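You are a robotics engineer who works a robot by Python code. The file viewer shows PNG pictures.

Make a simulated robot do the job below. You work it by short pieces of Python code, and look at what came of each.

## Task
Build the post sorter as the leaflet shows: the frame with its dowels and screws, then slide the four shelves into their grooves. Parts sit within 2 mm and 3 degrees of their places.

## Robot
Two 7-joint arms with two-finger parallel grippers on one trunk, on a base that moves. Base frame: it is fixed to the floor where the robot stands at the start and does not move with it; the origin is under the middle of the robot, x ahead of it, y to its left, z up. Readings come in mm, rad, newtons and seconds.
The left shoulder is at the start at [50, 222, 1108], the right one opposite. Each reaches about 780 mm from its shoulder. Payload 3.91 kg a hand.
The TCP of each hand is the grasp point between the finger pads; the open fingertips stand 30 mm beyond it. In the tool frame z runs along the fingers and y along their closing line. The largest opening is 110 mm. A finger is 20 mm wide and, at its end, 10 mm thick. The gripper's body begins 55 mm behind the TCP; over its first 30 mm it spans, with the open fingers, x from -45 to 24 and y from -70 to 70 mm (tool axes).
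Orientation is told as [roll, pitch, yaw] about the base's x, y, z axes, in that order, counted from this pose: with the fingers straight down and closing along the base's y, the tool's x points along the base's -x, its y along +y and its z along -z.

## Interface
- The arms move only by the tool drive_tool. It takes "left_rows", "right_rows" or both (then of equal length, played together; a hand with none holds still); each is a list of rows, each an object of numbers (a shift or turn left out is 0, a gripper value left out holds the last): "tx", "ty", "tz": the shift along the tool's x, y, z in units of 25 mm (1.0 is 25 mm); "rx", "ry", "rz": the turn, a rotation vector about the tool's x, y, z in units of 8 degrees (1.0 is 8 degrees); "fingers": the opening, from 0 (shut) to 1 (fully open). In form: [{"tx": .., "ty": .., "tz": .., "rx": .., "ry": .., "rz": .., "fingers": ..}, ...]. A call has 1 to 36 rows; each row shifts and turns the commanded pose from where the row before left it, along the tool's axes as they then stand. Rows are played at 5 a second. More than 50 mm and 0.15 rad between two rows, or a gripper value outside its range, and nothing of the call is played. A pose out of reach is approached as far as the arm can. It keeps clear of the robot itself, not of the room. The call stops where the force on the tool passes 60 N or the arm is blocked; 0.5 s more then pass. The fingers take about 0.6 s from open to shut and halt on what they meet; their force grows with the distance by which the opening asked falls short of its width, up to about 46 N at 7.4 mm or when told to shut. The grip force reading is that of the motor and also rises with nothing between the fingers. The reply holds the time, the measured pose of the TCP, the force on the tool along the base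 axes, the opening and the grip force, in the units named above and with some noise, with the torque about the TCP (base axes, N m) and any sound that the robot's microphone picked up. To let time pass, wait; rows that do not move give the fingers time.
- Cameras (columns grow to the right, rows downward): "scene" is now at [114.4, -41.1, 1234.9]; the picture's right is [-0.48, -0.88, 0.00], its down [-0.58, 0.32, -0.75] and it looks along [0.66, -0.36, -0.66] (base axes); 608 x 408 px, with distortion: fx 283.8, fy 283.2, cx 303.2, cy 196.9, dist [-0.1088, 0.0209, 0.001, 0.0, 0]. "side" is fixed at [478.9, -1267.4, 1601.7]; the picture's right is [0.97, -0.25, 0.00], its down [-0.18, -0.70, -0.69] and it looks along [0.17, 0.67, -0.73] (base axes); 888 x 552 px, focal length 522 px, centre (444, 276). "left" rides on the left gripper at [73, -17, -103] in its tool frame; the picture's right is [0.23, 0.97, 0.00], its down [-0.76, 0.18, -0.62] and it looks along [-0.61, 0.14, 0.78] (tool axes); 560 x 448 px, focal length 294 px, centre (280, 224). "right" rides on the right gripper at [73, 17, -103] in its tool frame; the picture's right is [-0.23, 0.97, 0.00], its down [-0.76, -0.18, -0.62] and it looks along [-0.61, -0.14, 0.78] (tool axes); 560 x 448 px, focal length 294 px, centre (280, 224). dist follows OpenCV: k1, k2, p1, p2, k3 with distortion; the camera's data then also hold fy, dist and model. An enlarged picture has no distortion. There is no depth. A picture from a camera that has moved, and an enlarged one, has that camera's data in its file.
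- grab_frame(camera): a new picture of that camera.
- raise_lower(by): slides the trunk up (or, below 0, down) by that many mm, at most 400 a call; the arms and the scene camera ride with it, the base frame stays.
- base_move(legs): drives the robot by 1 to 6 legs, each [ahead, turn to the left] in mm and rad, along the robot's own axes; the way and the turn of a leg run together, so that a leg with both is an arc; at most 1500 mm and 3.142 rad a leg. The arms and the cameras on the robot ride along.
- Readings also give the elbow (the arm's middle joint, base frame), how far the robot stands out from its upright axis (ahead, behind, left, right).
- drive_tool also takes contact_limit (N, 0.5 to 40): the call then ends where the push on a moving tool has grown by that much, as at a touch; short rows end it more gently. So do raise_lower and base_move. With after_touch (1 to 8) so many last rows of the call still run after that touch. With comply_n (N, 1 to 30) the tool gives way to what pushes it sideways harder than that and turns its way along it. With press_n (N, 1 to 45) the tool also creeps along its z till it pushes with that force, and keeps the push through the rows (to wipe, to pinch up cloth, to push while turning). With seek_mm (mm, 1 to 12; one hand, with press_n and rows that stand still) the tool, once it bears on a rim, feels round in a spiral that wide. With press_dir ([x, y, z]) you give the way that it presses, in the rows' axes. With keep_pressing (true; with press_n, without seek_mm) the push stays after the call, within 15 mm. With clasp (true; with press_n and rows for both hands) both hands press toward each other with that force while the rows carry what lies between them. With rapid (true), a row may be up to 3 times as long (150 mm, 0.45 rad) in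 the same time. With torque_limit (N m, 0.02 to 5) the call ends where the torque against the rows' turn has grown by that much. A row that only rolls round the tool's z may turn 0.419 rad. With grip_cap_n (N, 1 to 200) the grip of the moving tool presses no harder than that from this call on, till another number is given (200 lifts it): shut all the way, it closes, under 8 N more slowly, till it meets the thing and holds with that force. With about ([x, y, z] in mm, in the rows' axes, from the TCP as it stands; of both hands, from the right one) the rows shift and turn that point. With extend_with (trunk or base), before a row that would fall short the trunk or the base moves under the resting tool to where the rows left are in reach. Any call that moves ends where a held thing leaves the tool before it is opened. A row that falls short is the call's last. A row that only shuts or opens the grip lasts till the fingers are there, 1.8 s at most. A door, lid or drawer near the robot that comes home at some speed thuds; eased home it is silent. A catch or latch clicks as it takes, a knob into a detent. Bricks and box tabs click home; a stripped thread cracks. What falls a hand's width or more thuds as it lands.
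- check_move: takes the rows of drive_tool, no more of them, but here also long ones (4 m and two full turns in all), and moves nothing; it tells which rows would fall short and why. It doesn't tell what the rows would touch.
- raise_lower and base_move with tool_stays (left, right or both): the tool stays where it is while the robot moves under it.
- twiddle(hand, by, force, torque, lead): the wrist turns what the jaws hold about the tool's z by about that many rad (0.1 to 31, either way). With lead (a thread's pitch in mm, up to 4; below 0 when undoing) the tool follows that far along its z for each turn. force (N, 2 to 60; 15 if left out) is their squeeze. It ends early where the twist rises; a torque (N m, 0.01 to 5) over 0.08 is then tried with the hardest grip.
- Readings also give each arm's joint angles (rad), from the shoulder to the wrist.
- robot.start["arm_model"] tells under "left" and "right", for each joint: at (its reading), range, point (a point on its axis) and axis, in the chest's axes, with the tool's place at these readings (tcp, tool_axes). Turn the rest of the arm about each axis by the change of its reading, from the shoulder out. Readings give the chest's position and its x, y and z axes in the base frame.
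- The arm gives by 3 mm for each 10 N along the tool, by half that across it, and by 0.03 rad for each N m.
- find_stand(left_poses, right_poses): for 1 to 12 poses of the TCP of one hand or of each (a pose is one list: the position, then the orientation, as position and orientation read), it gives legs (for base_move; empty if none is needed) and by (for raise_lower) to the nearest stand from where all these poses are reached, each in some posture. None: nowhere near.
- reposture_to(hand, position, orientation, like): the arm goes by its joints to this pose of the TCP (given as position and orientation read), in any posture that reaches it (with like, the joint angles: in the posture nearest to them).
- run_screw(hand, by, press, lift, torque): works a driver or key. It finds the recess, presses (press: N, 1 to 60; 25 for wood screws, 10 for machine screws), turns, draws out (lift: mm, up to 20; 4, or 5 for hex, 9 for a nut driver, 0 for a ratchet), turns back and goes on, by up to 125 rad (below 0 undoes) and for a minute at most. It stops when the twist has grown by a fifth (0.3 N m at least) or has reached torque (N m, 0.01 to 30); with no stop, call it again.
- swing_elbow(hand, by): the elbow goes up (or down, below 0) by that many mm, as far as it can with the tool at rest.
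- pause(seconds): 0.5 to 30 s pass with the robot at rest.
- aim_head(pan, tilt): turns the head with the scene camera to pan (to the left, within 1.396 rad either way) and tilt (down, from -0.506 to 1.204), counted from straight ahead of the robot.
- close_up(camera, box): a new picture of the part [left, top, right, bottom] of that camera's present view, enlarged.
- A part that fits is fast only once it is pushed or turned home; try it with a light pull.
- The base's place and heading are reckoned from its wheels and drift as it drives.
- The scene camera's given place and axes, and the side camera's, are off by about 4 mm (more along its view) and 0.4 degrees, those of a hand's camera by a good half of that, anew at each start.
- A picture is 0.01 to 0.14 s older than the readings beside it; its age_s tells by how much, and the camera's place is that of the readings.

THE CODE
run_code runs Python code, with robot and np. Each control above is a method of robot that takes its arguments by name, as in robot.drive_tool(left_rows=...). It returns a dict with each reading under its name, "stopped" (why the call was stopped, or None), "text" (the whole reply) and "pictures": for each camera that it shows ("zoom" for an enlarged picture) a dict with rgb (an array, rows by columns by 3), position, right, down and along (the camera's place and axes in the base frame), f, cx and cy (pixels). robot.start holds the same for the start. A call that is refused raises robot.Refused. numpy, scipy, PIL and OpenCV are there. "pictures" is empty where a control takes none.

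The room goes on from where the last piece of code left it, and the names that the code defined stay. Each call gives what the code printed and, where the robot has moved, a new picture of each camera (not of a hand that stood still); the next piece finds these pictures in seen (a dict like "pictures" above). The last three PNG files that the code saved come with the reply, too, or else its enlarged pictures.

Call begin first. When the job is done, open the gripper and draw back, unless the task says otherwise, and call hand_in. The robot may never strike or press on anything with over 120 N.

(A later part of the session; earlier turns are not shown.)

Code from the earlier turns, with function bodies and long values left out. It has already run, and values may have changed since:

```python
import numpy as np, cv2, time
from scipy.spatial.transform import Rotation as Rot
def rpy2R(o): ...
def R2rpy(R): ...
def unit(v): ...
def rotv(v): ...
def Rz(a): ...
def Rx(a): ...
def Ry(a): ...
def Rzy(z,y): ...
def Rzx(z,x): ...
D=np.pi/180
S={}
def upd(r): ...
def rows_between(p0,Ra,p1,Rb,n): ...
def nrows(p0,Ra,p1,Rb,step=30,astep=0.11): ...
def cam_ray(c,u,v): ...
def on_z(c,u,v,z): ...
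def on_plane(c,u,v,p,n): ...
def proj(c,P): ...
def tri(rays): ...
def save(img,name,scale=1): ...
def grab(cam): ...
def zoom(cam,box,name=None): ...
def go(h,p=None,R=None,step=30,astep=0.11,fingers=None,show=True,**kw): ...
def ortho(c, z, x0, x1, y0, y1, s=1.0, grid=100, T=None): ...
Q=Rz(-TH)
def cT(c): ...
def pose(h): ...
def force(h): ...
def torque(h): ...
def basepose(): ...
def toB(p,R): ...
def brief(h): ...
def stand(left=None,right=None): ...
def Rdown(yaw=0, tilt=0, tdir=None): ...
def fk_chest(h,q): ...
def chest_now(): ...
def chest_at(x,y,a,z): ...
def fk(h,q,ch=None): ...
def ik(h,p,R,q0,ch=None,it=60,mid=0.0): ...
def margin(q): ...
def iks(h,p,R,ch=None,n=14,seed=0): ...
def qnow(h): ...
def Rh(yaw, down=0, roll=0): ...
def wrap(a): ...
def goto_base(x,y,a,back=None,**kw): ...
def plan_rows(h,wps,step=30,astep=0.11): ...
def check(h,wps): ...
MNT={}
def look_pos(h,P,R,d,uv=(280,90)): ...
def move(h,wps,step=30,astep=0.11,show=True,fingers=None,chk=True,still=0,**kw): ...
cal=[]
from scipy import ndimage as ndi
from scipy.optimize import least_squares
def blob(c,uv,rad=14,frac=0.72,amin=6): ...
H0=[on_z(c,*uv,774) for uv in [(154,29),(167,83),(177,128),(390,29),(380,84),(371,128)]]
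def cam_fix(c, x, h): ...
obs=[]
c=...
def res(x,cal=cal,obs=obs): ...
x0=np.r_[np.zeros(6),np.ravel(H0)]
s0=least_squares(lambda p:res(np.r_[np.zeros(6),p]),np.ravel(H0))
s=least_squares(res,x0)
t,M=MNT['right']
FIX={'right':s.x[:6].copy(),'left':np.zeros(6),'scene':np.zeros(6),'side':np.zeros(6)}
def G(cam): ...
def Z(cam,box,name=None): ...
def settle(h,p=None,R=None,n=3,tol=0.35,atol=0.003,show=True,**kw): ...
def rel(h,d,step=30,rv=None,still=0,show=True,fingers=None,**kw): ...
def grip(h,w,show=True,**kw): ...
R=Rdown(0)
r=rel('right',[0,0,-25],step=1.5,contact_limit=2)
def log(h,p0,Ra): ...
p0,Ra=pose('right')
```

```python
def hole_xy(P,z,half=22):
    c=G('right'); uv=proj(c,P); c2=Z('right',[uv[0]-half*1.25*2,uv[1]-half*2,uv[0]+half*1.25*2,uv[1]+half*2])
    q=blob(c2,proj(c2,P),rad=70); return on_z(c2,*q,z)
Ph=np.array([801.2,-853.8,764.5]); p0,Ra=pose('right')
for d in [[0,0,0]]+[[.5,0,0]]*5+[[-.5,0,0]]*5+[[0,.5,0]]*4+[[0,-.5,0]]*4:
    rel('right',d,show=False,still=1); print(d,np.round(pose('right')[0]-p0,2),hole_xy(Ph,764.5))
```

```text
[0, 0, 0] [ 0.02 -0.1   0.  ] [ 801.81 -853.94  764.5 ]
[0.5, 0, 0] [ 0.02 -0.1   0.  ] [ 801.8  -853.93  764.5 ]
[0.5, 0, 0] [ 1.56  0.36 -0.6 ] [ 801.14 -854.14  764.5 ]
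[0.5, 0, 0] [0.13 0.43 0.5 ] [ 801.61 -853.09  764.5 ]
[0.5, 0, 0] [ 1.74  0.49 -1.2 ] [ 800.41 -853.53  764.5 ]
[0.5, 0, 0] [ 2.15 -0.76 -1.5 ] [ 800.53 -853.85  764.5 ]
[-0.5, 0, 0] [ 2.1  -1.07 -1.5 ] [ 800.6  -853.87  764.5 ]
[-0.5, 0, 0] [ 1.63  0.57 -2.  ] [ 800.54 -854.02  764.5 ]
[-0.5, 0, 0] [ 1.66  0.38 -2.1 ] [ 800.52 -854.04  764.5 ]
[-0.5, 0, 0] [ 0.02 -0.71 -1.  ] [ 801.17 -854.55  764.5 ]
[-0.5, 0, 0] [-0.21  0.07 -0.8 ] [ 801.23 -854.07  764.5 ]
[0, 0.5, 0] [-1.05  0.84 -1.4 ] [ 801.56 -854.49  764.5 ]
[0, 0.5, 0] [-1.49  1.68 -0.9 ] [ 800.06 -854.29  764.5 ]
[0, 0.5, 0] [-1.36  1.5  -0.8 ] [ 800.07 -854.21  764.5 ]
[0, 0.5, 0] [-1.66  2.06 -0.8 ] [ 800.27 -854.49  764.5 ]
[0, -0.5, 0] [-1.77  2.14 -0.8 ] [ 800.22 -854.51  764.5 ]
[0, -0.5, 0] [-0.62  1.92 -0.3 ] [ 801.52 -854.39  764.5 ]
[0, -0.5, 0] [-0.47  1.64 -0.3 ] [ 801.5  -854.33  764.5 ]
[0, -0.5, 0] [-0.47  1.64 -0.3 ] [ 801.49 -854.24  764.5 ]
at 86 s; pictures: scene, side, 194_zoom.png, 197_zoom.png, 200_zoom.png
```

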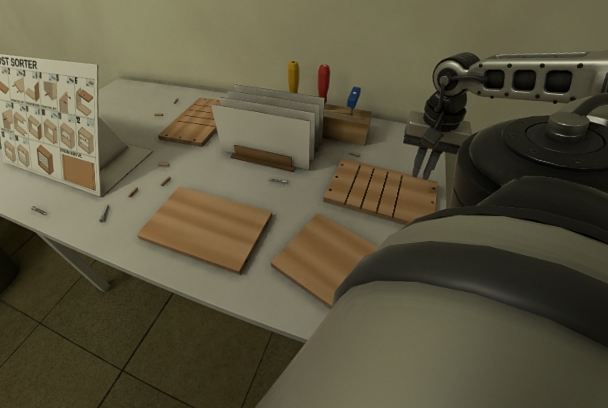

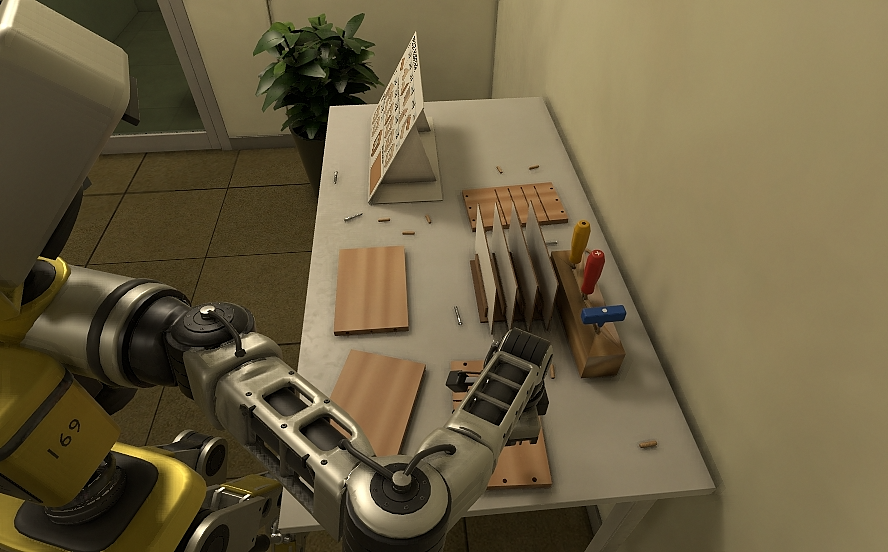

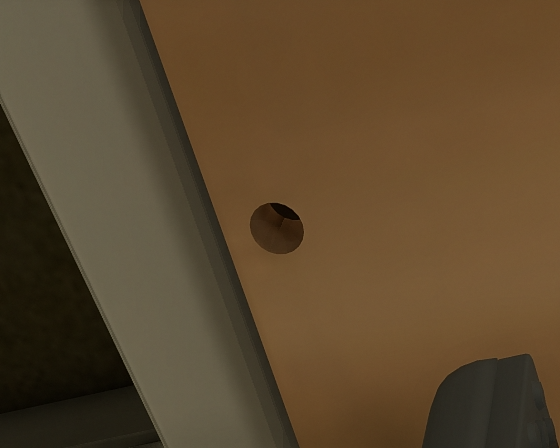

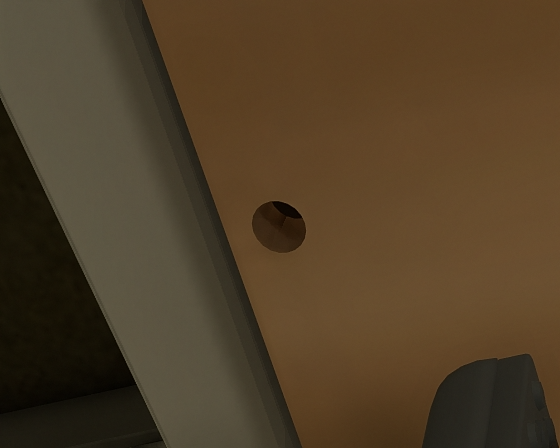

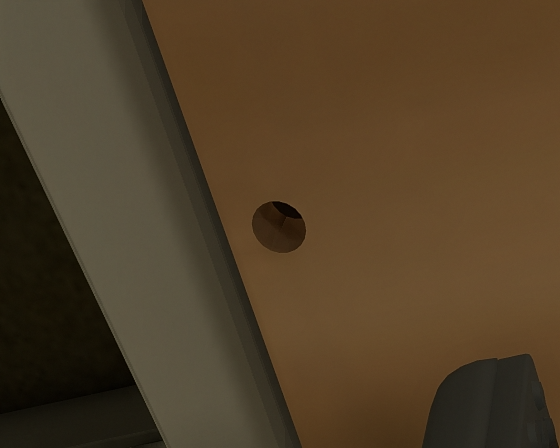

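```python
def res2(x): return np.r_[res(x),(x[6:].reshape(-1,3)[:,2].mean()-764.6)/0.4*0.4]
s=least_squares(res2,s.x); print(np.sqrt(np.mean(s.fun**2)),s.x[:6]); HL=s.x[6:].reshape(-1,3); print(HL); FIX['right']=s.x[:6].copy()
print(np.linalg.norm(HL[0]-HL[2]),np.linalg.norm(HL[0]-HL[3]))
ZT=750.; ZP=765.
R=Rdown(60*D)
move('right',[([780,-760,980],Rdown(0)),([650,-620,1060],Rdown(60*D))],fingers=1,still=2)
c1=G('right')
move('right',[([620,-330,1060],Rdown(80*D))],still=2)
c2=G('right')
save(ortho(c1,ZP,400,900,-900,-500,2,50),'a.png'); save(ortho(c2,ZP,400,850,-600,-100,2,50),'b.png')
```

```text
0.34328733314948895 [ 1.23 -1.12 -1.44 -1.73  0.55  1.31]
[[ 754.06 -850.94  763.66]
 [ 801.2  -853.46  763.95]
 [ 848.32 -856.08  763.9 ]
 [ 766.15 -629.51  765.  ]
 [ 813.42 -631.97  763.99]
 [ 860.41 -635.17  764.59]]
94.39214937726467 221.76012794526153
right p=[650.4, -620.5, 1058.6] z=[0.002, -0.001, -1.0] x=[-0.504, -0.864, 0.0] F=[-0.4, -0.1, 0.7] T=[0.02, -0.03, 0.0] w=110.0 g=0.1
right p=[618.6, -331.3, 1060.3] z=[0.002, -0.002, -1.0] x=[-0.168, -0.986, 0.002] F=[-0.3, -0.1, 0.1] T=[0.01, -0.02, 0.02] w=110.0 g=0.0
at 92 s; pictures: scene, right, side, a.png, b.png
```

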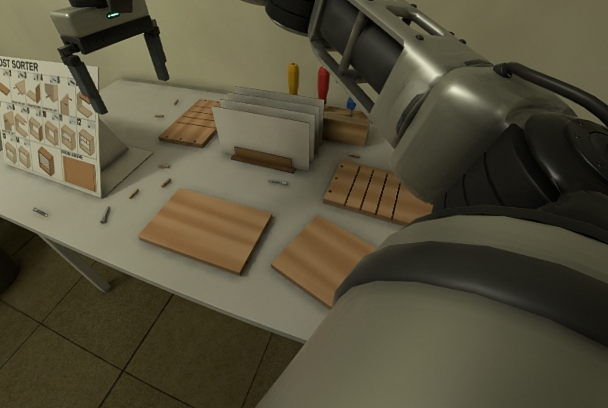

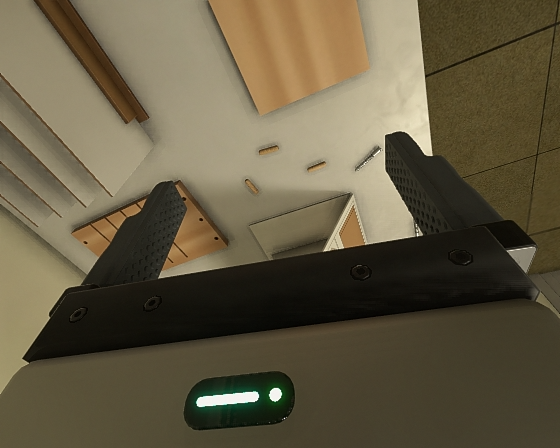

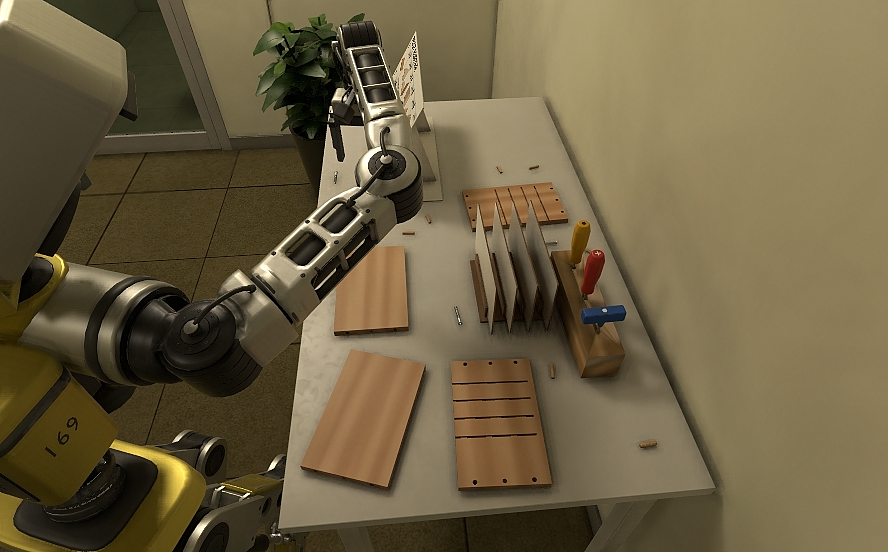

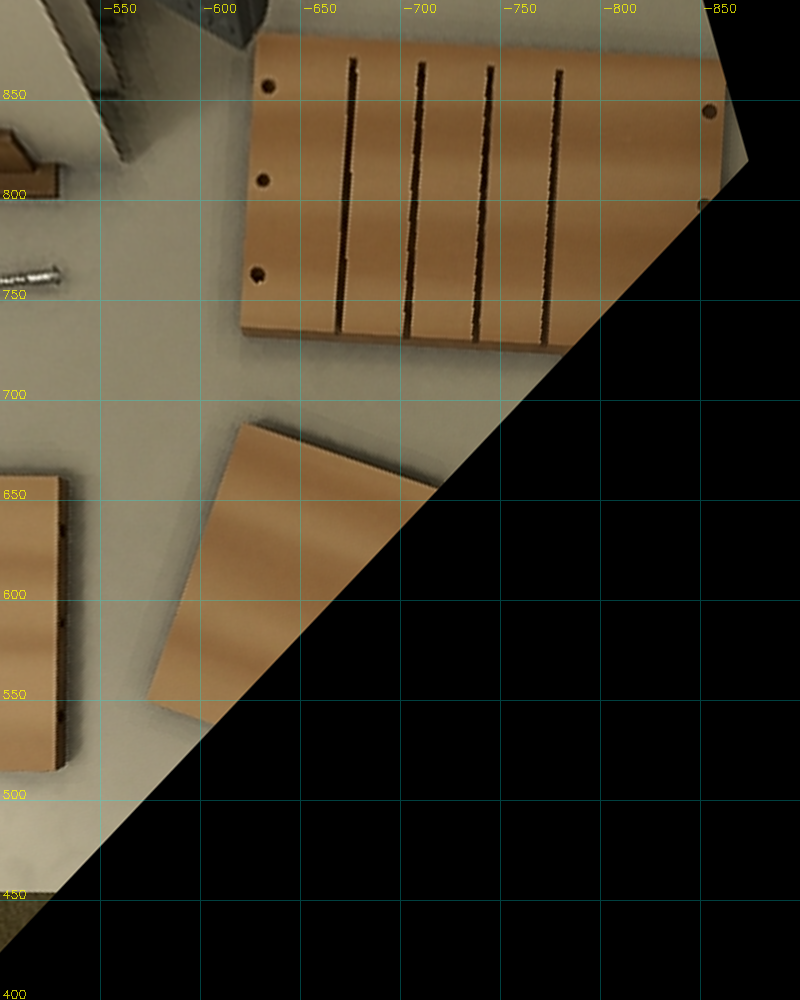

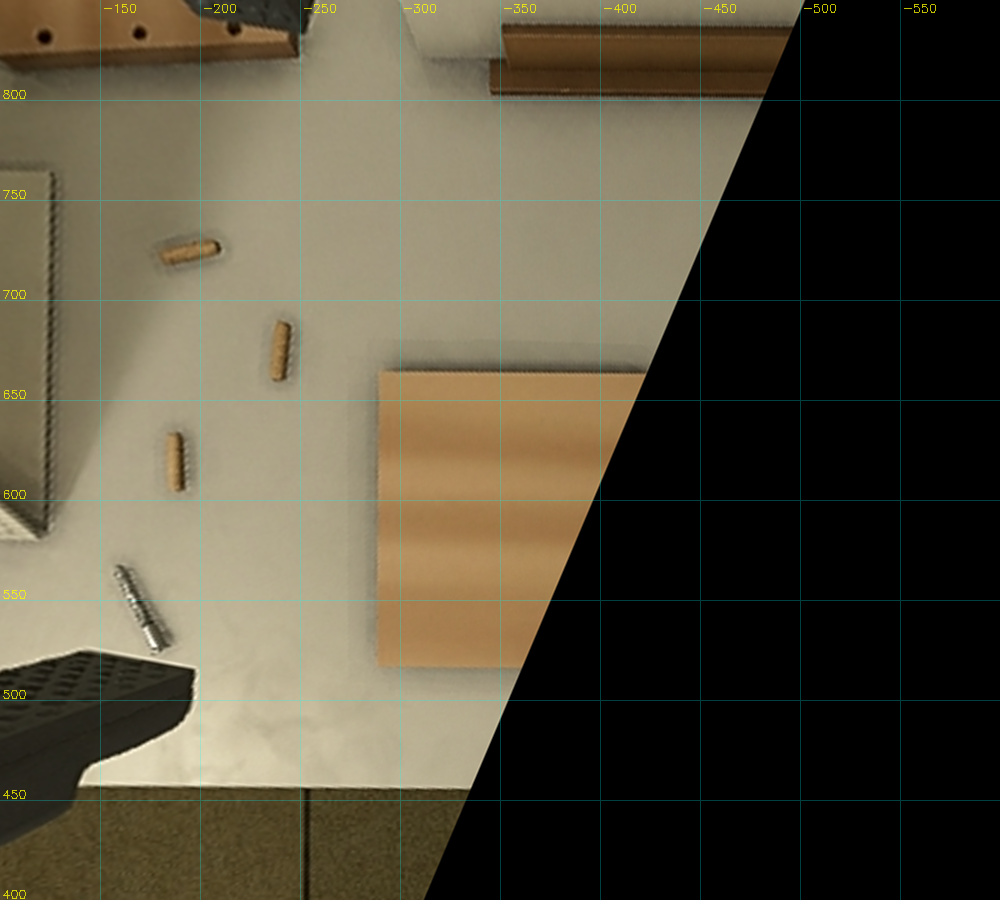

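```python
def tiny(): save(np.zeros((8,8,3)),'t.png')
cs=Z('side',[430,340,680,500])
uvs=[(168,490),(271,486),(373,481),(134,83),(221,80),(307,77)]
pts=[(cs,blob(cs,np.array(u,float),rad=22),P) for u,P in zip(uvs,HL)]
cs2=Z('side',[290,160,490,350])
print(on_z(c2,*proj(c2,[619,-188,765]),754),on_z(c2,*proj(c2,[674.5,-240.5,765]),754),on_z(c2,*proj(c2,[724,-195,765]),754))
pts+=[(cs2,np.array(u,float),P) for u,P in [((427,175),on_z(c2,*proj(c2,[619,-188,765]),754)),((498,212),on_z(c2,*proj(c2,[674.5,-240.5,765]),754)),((555.5,172),on_z(c2,*proj(c2,[724,-195,765]),754)),
  ((297,260),[517,-289,765]),((485,249),[664,-289.5,765]),((497,484),[662,-528,765]),((281,498),[515,-528,765])]]
def fitcam(pts,sig=(5,8)):
    f=lambda x: np.r_[np.concatenate([(proj(cam_fix(c,x,0),P)-q)*np.linalg.norm(np.array(P)-c['position'])/c['f'] for c,q,P in pts]),x[:3]/sig[0]*0.5,x[3:]/sig[1]*0.5]
    s=least_squares(f,np.zeros(6)); print('fit',s.x,'res mm',s.fun[:-6]); return s.x
FIX['side']=fitcam(pts)
sd=G('side')
print('T',[on_z(sd,*uv,ZP) for uv in [(351,350),(425,364),(387,485),(302,466)]])
for n,uv in dict(nr=(278,528),fr=(715,489),fl=(543,97),nl=(329,105)).items(): print(n,on_z(sd,*uv,ZT))
save(ortho(sd,ZP,400,1150,-920,-400,1.3,50),'a.png')
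```

```text
[ 619.88 -182.11  754.  ] [ 676.91 -236.06  754.  ] [ 727.77 -189.3   754.  ]
fit [-1.11 14.08  1.42  3.72 -1.22  6.63] res mm [ 0.15 -0.37 -0.16 -0.52 -0.48 -0.39  0.83  0.33  0.59  0.78  0.32  1.    0.55 -0.25 -0.17  0.31 -0.45 -0.11  1.02 -0.09 -0.75 -1.12 -1.03 -0.67 -0.43  1.27]
T [array([ 550.42, -575.14,  765.  ]), array([ 690.15, -621.18,  765.  ]), array([ 614.48, -842.77,  765.  ]), array([ 477.54, -798.46,  765.  ])]
nr [ 446.39 -886.36  750.  ]
fr [1134.98 -893.65  750.  ]
fl [1150.31  396.65  750.  ]
nl [449.92 416.97 750.  ]
at 92 s; pictures: a.png
```

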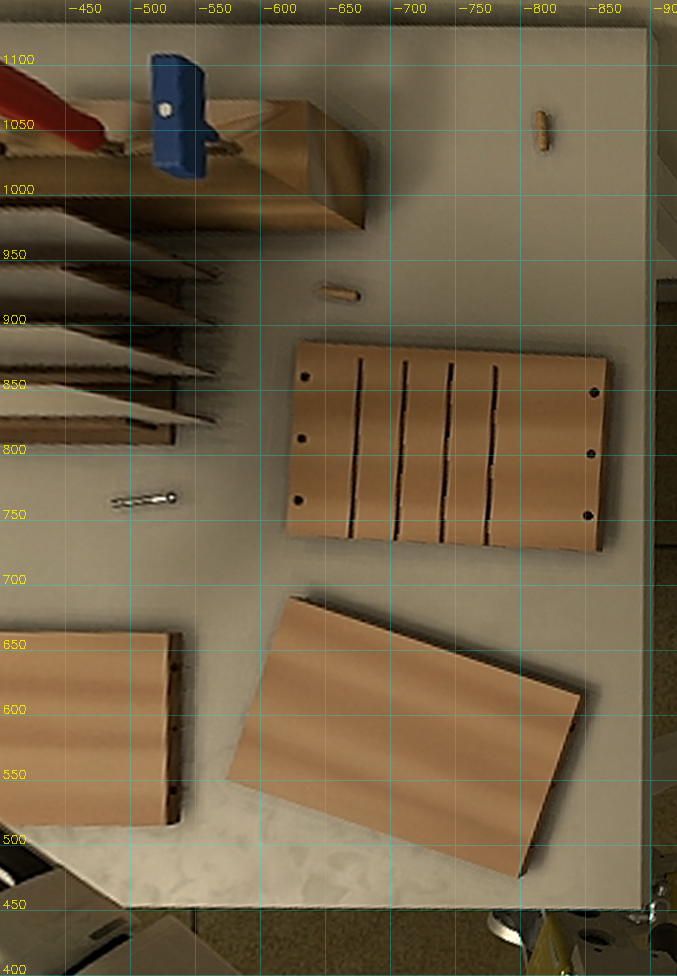

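```python
R=Rdown(0)
move('right',[([682,-409,900],R),([682,-409,800],R)],fingers=1)
settle('right',[682,-409,784.5],R,n=2,tol=1)
r=rel('right',[-60,0,0],step=5,contact_limit=10)
save(ortho(G('side'),ZP,350,800,-600,-200,1.2,50),'a.png')
```

```text
right p=[682.2, -409.6, 799.9] z=[0.0, 0.0, -1.0] x=[-1.0, 0.001, 0.0] F=[0.2, -0.5, 0.0] T=[-0.01, 0.01, 0.01] w=110.0 g=0.1
settled 1 err [ 0.98  0.47 -0.1 ] 0.003
right p=[621.6, -408.8, 785.6] z=[0.002, 0.002, -1.0] x=[-1.0, 0.001, -0.002] F=[-0.2, -0.8, 0.1] T=[-0.0, -0.05, 0.02] w=110.0 g=0.0
at 100 s; pictures: scene, right, side, a.png
```

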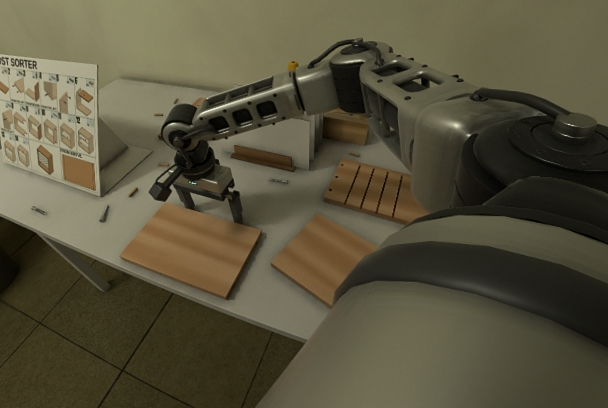

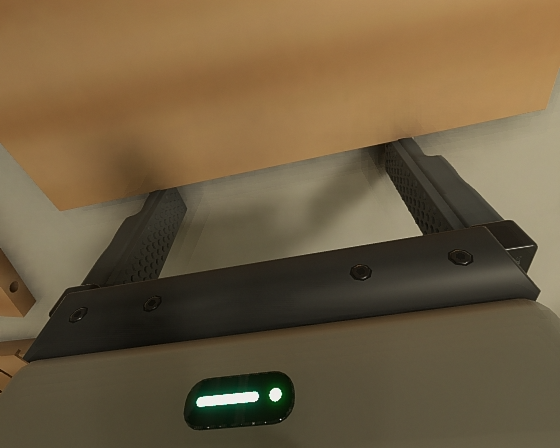

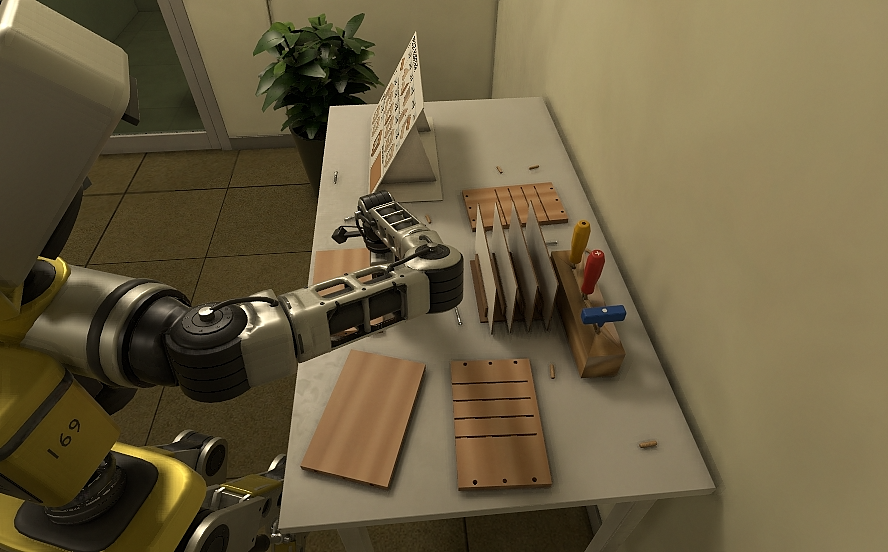

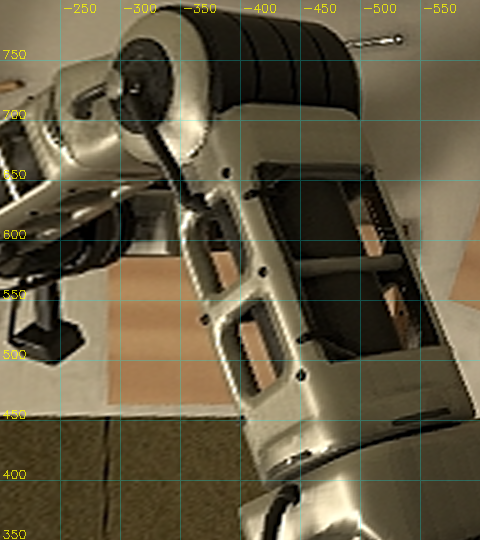

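```python
r=rel('right',[-66,0,0],step=5,contact_limit=10)
rel('right',[8,0,0],show=False); move('right',[([620,-409,900],None),([700,-560,1050],Rdown(40*D))])
sd=G('side'); save(ortho(sd,ZP,350,650,-580,-240,2,50),'a.png')
for roll in (90,-90):
    for q in iks('left',[416,-409,757.5],Rh(0,0,roll*D),n=12): 
        print(roll,q,round(margin(q),2),'elbow',fk('left',q)[2][3])
print(qnow('left'),pose('left')[0])
```

```text
right p=[555.8, -408.5, 786.1] z=[0.002, 0.002, -1.0] x=[-1.0, -0.001, -0.002] F=[1.4, -0.4, 1.3] T=[-0.09, -0.03, 0.08] w=110.0 g=0.1
right p=[697.9, -559.9, 1049.8] z=[-0.003, -0.001, -1.0] x=[-0.764, -0.645, 0.003] F=[-0.6, 0.4, -0.1] T=[0.02, -0.02, 0.02] w=110.0 g=0.1
90 [ 0.63  0.47 -1.45  1.4   0.38  0.45  1.92] 0.87 elbow [ -25.32 -464.14  888.3 ]
90 [ 0.92  0.44 -1.9   1.4  -2.1  -0.63 -1.62] 0.67 elbow [  -0.95 -417.01  935.52]
90 [ 0.09  0.09 -0.46  1.4   1.82 -0.79 -0.18] 0.49 elbow [  26.95 -610.24  813.45]
-90 [ 0.58  0.46 -1.37  1.4   0.24  0.44 -1.12] 0.87 elbow [ -26.91 -473.69  880.59]
-90 [ 0.93  0.44 -1.9   1.4  -2.1  -0.63  1.52] 0.66 elbow [  -0.54 -416.61  936.02]
-90 [ 0.19  0.24 -0.7   1.4  -1.03  0.62 -0.29] 0.64 elbow [  -2.11 -572.95  823.78]
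-90 [ 0.3   0.34 -0.91  1.4   2.45 -0.51  2.67] 0.33 elbow [ -18.31 -539.37  838.53]
[ 2.11  1.19 -1.58  2.08 -1.14  1.89 -2.18] [  70.07 -374.89 1080.7 ]
at 107 s; pictures: scene, right, side, a.png
```

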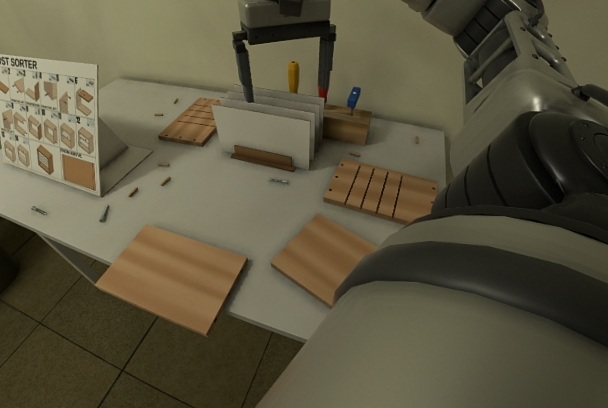

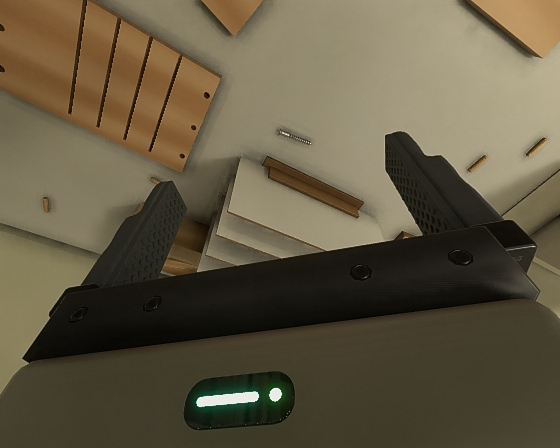

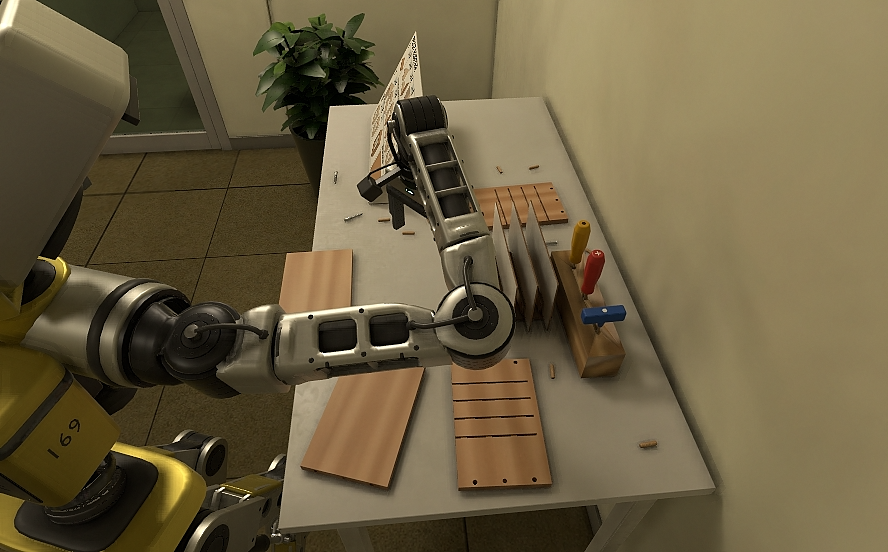

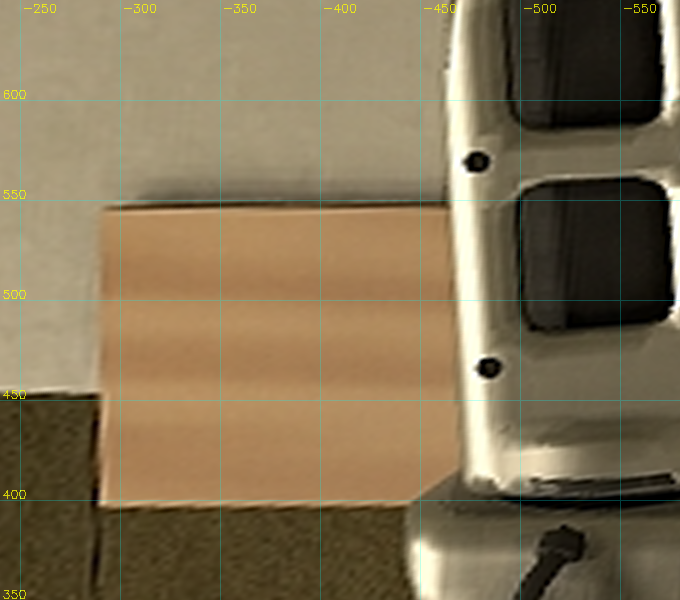

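```python
def repo(h,p,R,like=None):
    pb,ob=toB(p,R); kw={} if like is None else dict(like=[float(v) for v in like])
    r=upd(robot.reposture_to(hand=h,position=pb,orientation=ob,**kw))
    if r['stopped']: print('STOP',r['stopped'])
    print(brief(h),qnow(h)); return r
def arm(h): print(h,'q',qnow(h),'elbow',np.round(Q@S[h+'_elbow']))
Rp=Rh(0,0,-90*D)
q,e=ik('left',[230,-380,850],Rp,[0.19,0.24,-0.7,1.4,-1.03,0.62,-0.29],mid=0.2); print(q,e)
repo('left',[230,-380,850],Rp,q)
move('left',[([320,-409,757.5],Rp)],fingers=60/110,still=2); arm('left')
print(check('left',[([416,-409,757.5],Rp),([416,-409,900],Rp),(None,Rh(0)),([500,-350,870],Rh(0))])['text'])
print(check('left',[([416,-409,757.5],Rp),([416,-409,900],Rp),(None,Rh(0,0,-180*D)),([500,-350,870],Rh(0,0,-180*D))])['text'])
```

```text
[-0.04  0.8  -0.4   1.87 -0.75  0.73 -0.16] 2.423780084382167e-07
left p=[229.9, -379.9, 848.3] z=[1.0, 0.004, -0.001] x=[-0.004, 1.0, 0.002] F=[-0.3, -0.2, -0.4] T=[-0.0, 0.01, 0.02] w=109.9 g=0.0 [-0.04  0.81 -0.41  1.87 -0.74  0.73 -0.17]
left p=[321.0, -409.5, 758.7] z=[1.0, -0.003, 0.004] x=[0.003, 1.0, -0.0] F=[-0.2, 0.4, -1.0] T=[0.0, 0.0, 0.0] w=60.1 g=0.1
left q [ 0.05  0.48 -0.61  1.58 -0.87  0.71 -0.35] elbow [ -78. -587.  837.]
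every row is in reach
every row is in reach
at 113 s; pictures: scene, left, side
```

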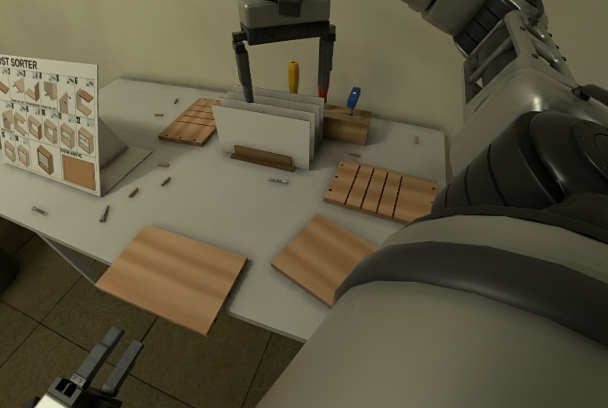

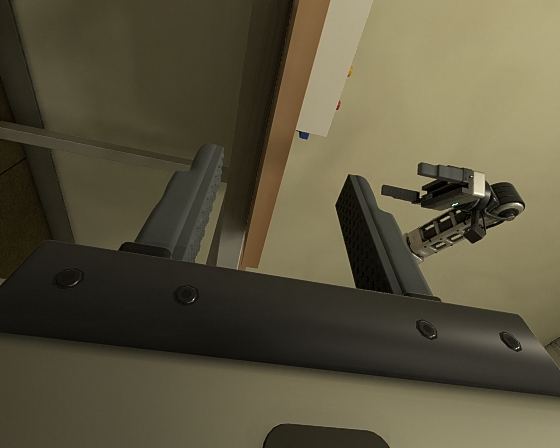

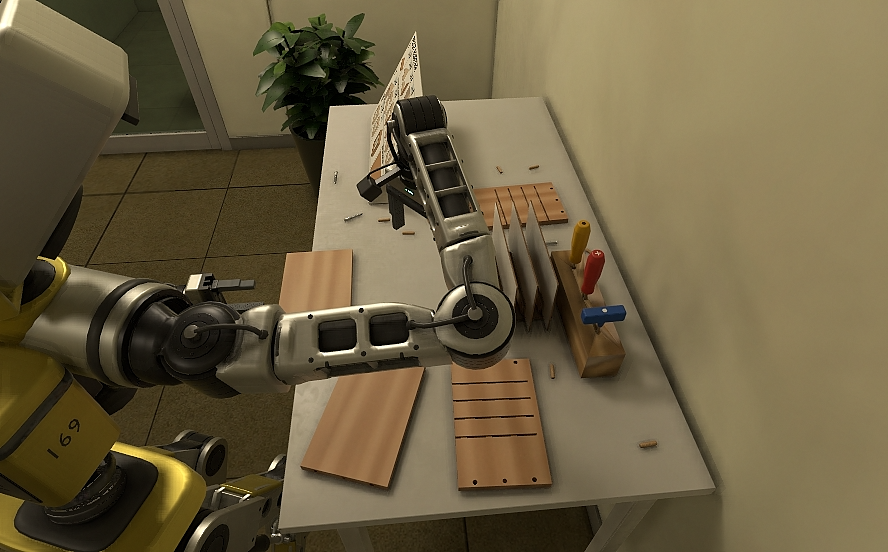

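```python
move('left',[([405,-409,757.5],Rp)],step=10,contact_limit=6)
settle('left',[415,-409,757.7],Rp,n=2,tol=1,contact_limit=6)
grip('left',22); grip('left',0)
rel('left',[0,0,30],step=5,still=3)
rel('left',[0,0,110],step=15,still=3); arm('left')
```

```text
left p=[404.8, -409.6, 758.4] z=[1.0, -0.003, -0.005] x=[0.003, 1.0, -0.004] F=[-0.6, 0.4, -0.5] T=[0.0, 0.0, 0.01] w=60.1 g=0.1
settled 1 err [-0.88 -0.64  1.8 ] 0.0038
left p=[415.9, -408.6, 756.4] z=[1.0, -0.003, 0.0] x=[0.003, 1.0, 0.005] F=[-0.5, 0.4, -0.7] T=[-0.02, 0.02, 0.04] w=21.8 g=0.0
left p=[414.8, -408.2, 758.3] z=[1.0, -0.003, 0.002] x=[0.003, 1.0, 0.005] F=[0.0, -0.3, 2.2] T=[-0.07, -0.0, 0.01] w=14.7 g=45.6
left p=[416.0, -409.1, 786.2] z=[1.0, -0.003, -0.006] x=[0.003, 1.0, 0.003] F=[0.6, 0.1, -3.4] T=[-0.03, 0.21, 0.04] w=14.7 g=46.0
left p=[414.1, -410.1, 896.2] z=[1.0, -0.003, -0.006] x=[0.003, 1.0, 0.003] F=[-0.0, 0.2, -3.4] T=[-0.0, 0.21, -0.05] w=14.7 g=45.6
left q [ 0.58  0.57 -1.1   1.87 -1.16  0.17  0.36] elbow [ -60. -468.  892.]
at 125 s; pictures: scene, left, side
```

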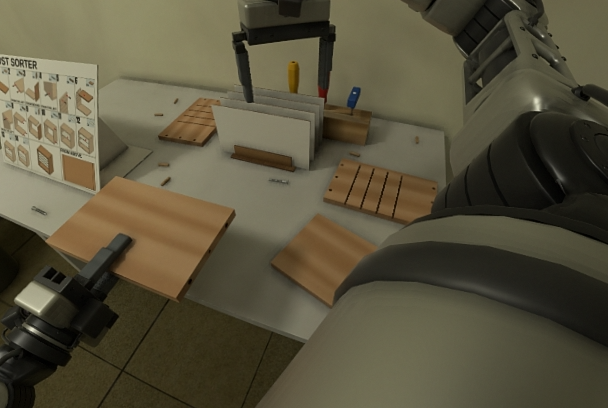

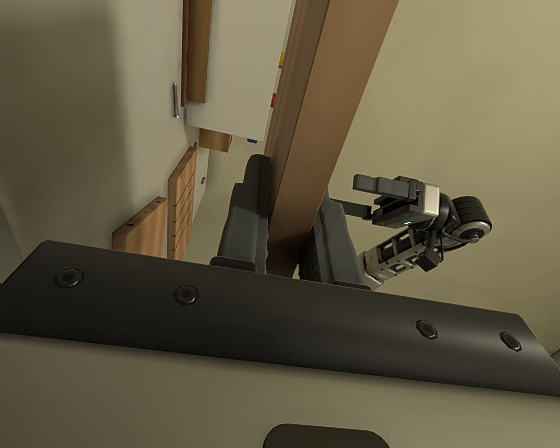

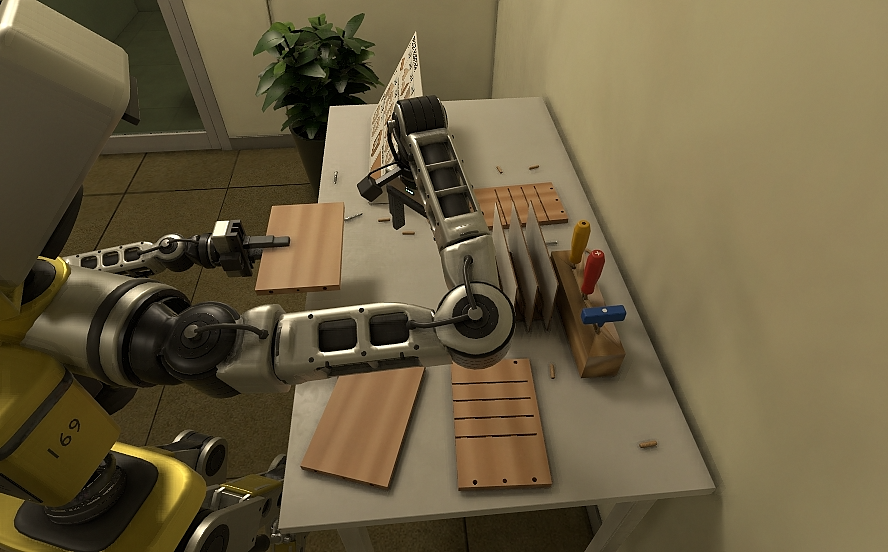

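```python
RB=Rh(0,0,-180*D)
move('left',[([414,-380,905],Rp),([414,-360,905],RB),([480,-350,890],RB)],astep=0.08,step=15); arm('left')
settle('left',[480,-350,880],RB,n=3,tol=1)
r=rel('left',[0,0,-20],step=1.5,contact_limit=5); arm('left')
upd(robot.pause(seconds=0.5)); print(brief('left'))
r=upd(robot.aim_head(pan=-0.3,tilt=0.65))
```

```text
left p=[481.7, -349.3, 888.2] z=[1.0, 0.001, 0.005] x=[0.005, 0.003, -1.0] F=[-0.2, -0.1, -3.3] T=[-0.05, 0.22, 0.03] w=14.7 g=45.5
left q [ 0.82  0.38 -1.24  1.47 -0.41  0.23  1.29] elbow [  15. -428.  917.]
settled 2 err [-0.5   0.53  0.1 ] 0.0049
STOP stopped in row 11 (left hand): the force on the tool changed by as much as was asked; the commanded pose now lies on the row's line, as far along as the tool got
left p=[480.9, -349.9, 869.0] z=[1.0, 0.003, 0.004] x=[0.004, 0.004, -1.0] F=[-0.6, 0.4, -2.8] T=[0.01, 0.03, 0.04] w=14.7 g=46.2
left q [ 0.77  0.35 -1.21  1.43 -0.42  0.27  1.24] elbow [  18. -442.  908.]
left p=[480.5, -351.1, 870.2] z=[1.0, 0.002, 0.007] x=[0.007, 0.009, -1.0] F=[-0.5, 0.9, 0.0] T=[0.01, 0.37, 0.0] w=14.7 g=45.3
at 137 s; pictures: scene, left, side
```

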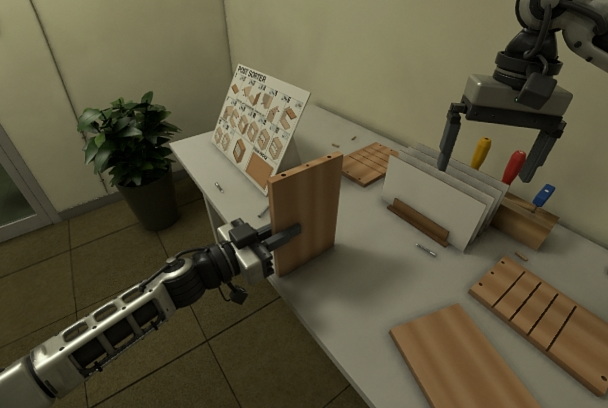

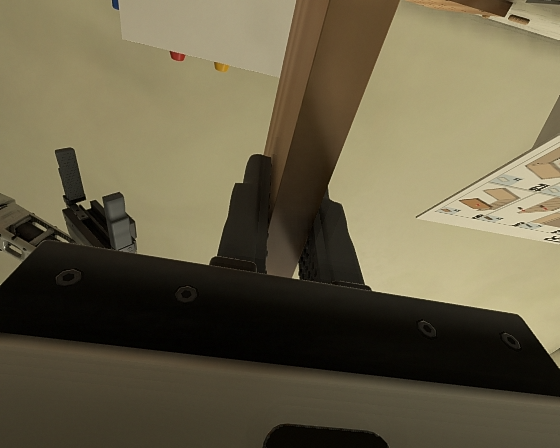

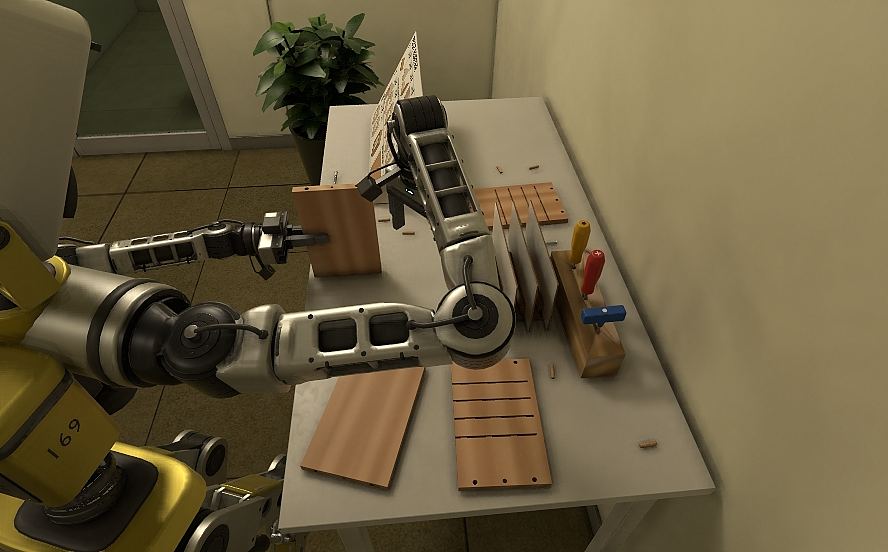

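```python
grip('left',22)
rel('left',[25,0,0],step=4,contact_limit=3,still=2)
grip('left',0)
upd(robot.pause(seconds=0.5)); print(brief('left'))
for yaw in (110,130,150,170):
    R=Rh(yaw*D,0); p=np.array([560,-350,1030])-26*R[:,2]
    print(yaw,[(np.round(q,2).tolist(),np.round(fk('right',q)[2][3]).tolist()) for q in iks('right',p,R,n=8)[:3]])
arm('right')
```

```text
left p=[481.0, -351.7, 869.9] z=[1.0, 0.002, -0.001] x=[-0.001, -0.002, -1.0] F=[-0.3, -0.8, 0.2] T=[-0.01, 0.03, 0.05] w=21.7 g=0.0
left p=[506.0, -351.6, 868.6] z=[1.0, 0.002, -0.0] x=[-0.0, -0.001, -1.0] F=[0.6, 0.2, 0.6] T=[0.01, -0.01, 0.02] w=21.7 g=0.0
left p=[506.0, -351.4, 868.7] z=[1.0, 0.002, -0.001] x=[-0.001, -0.001, -1.0] F=[-1.0, -0.7, 0.0] T=[-0.0, 0.19, 0.01] w=14.7 g=46.2
left p=[505.9, -351.4, 868.7] z=[1.0, 0.002, 0.002] x=[0.002, 0.001, -1.0] F=[-1.8, 0.2, 1.7] T=[-0.01, 0.4, -0.03] w=14.7 g=46.1
110 [([0.24, 0.65, -0.07, 2.09, -1.88, 0.63, -0.37], [642.0, -801.0, 883.0]), ([0.84, 1.25, -1.02, 2.09, -0.56, -0.09, -1.27], [738.0, -822.0, 1043.0]), ([0.75, 1.23, -0.92, 2.09, -0.18, -0.08, -1.67], [735.0, -823.0, 1033.0])]
130 [([0.4, 0.64, -0.06, 1.8, -1.28, 0.96, -0.89], [651.0, -766.0, 895.0]), ([0.47, 0.9, -0.33, 1.8, -0.96, 0.71, -1.05], [697.0, -792.0, 946.0]), ([1.06, 1.21, -1.2, 1.8, -0.06, 0.49, -1.72], [740.0, -800.0, 1055.0])]
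150 [([1.18, 1.03, -1.26, 1.42, -0.16, 1.03, -1.64], [732.0, -746.0, 1050.0]), ([0.74, 0.8, -0.48, 1.42, -0.74, 1.19, -1.27], [695.0, -734.0, 962.0]), ([0.64, 0.53, -0.08, 1.42, 2.03, -1.42, 2.05], [646.0, -702.0, 914.0])]
170 [([1.33, 0.76, -1.38, 0.94, -0.15, 1.57, -1.66], [703.0, -666.0, 1057.0]), ([0.98, 0.55, -0.46, 0.95, 2.31, -1.74, 1.8], [663.0, -650.0, 980.0]), ([1.74, 0.67, -2.31, 0.94, -2.65, -1.63, 1.16], [693.0, -644.0, 1136.0])]
right q [ 1.84  1.32 -1.44  1.87 -1.38  1.93 -2.04] elbow [ 746. -826. 1135.]
at 142 s; pictures: scene, left, side
```

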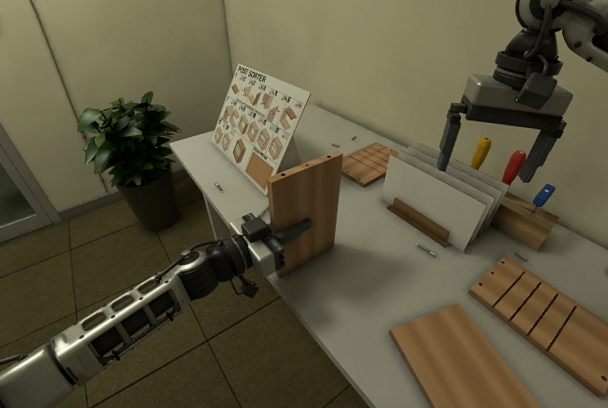

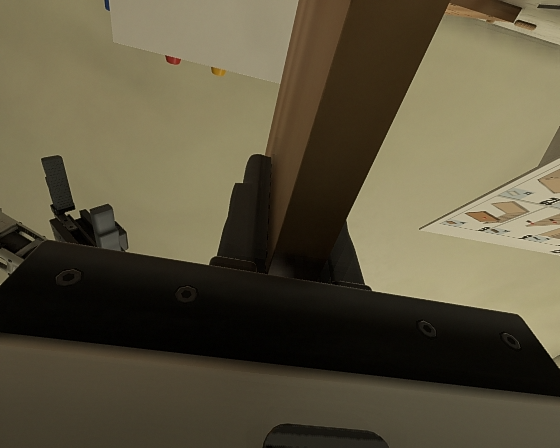

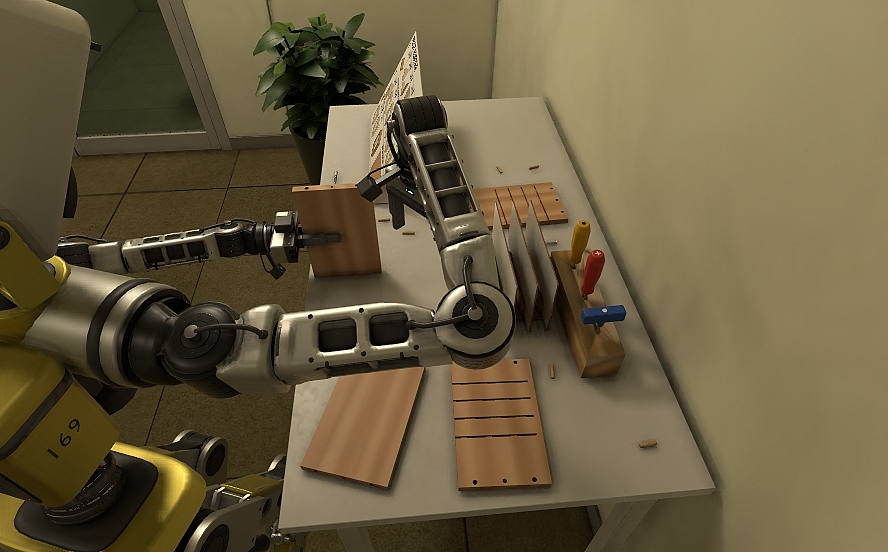

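```python
move('right',[([740,-620,1090],Rdown(20*D))])
rel('left',[0,0,15],step=5)
r=upd(robot.base_move(legs=[[130,10*D]],tool_stays='left')); print(r['stopped'],basepose()); print(brief('left')); arm('left'); print(brief('right')); arm('right')
```

```text
right p=[740.2, -619.7, 1091.0] z=[-0.002, 0.002, -1.0] x=[-0.94, -0.341, 0.001] F=[0.9, 0.8, 0.8] T=[0.04, 0.03, -0.01] w=110.0 g=0.0
left p=[503.5, -349.8, 885.4] z=[1.0, 0.0, -0.004] x=[-0.004, -0.002, -1.0] F=[-0.3, -0.0, -3.9] T=[-0.02, 0.1, 0.01] w=14.7 g=46.2
stopped in leg 1: the robot was blocked (the scanner: something stands in the base's way); the commanded pose is now the measured one (np.float64(227.02017462274475), np.float64(-769.4538129831176), 1.238060949687467)
left p=[505.3, -351.3, 884.7] z=[1.0, 0.007, -0.001] x=[-0.001, -0.004, -1.0] F=[-0.9, -0.2, -3.3] T=[0.02, 0.13, -0.01] w=14.7 g=45.7
left q [ 0.81  0.29 -1.26  1.42 -0.42  0.21  1.27] elbow [  40. -426.  915.]
right p=[742.1, -599.1, 1089.5] z=[-0.003, 0.001, -1.0] x=[-0.933, -0.359, 0.002] F=[-1.2, -0.1, -0.1] T=[-0.02, 0.01, -0.01] w=110.0 g=0.1
right q [ 2.69  1.45 -2.2   1.83 -1.32  2.01 -1.87] elbow [ 741. -858. 1156.]
at 148 s; pictures: scene, right, left, side
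```

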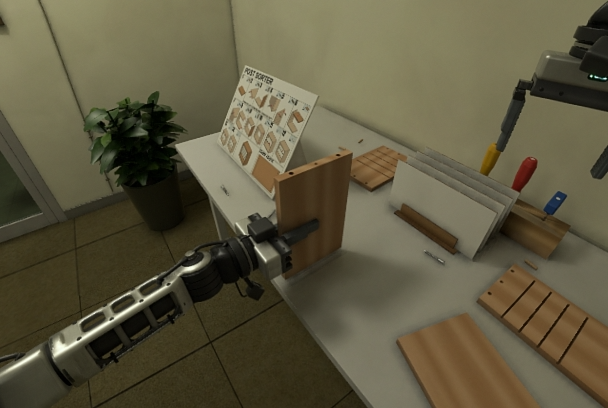

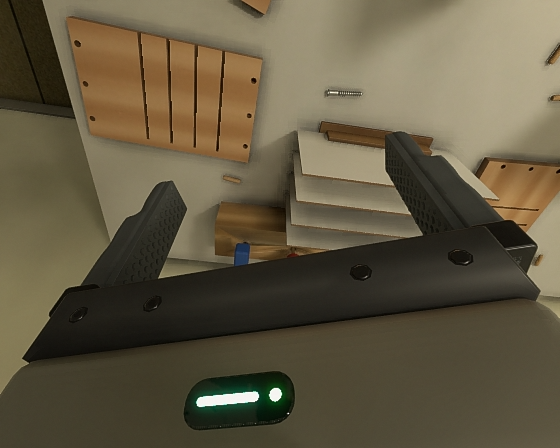

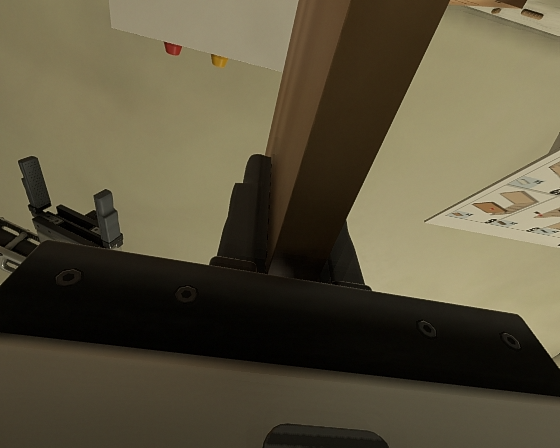

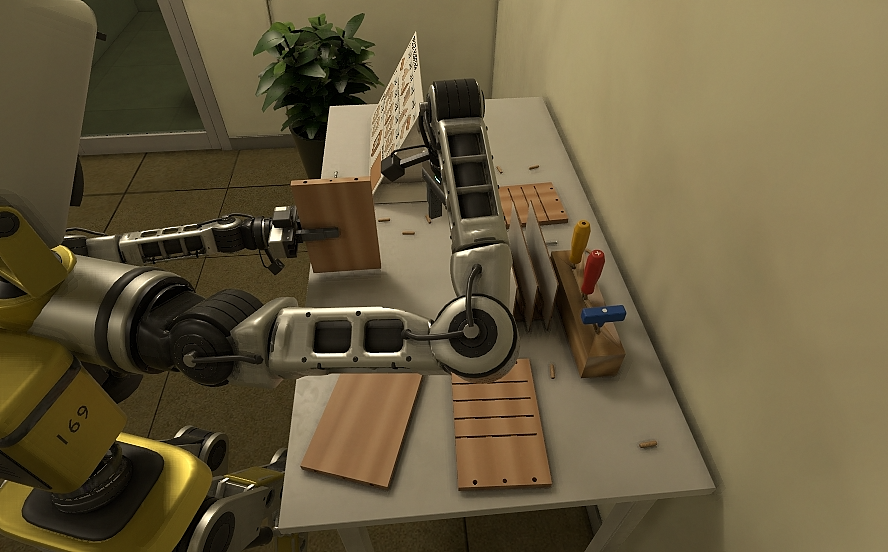

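```python
r=upd(robot.base_move(legs=[[0,13*D],[115,0]],tool_stays='left')); print(r['stopped'],np.round(basepose(),3)); print(brief('left')); arm('left'); print(brief('right')); arm('right')
```

```text
None [ 239.16 -654.83    1.47]
left p=[504.7, -353.2, 884.2] z=[1.0, 0.005, -0.001] x=[-0.001, -0.007, -1.0] F=[-0.3, -0.4, -4.3] T=[0.01, 0.14, -0.02] w=14.7 g=45.7
left q [ 0.77  0.12 -1.49  1.6  -0.45  0.01  1.23] elbow [  27. -375.  904.]
right p=[703.6, -374.9, 1089.6] z=[-0.001, 0.001, -1.0] x=[-0.83, -0.557, -0.0] F=[0.3, -0.0, 0.2] T=[0.01, 0.01, -0.04] w=110.0 g=0.2
right q [ 2.68  1.45 -2.18  1.83 -1.32  2.01 -1.87] elbow [ 759. -630. 1156.]
at 153 s; pictures: scene, right, left, side
```

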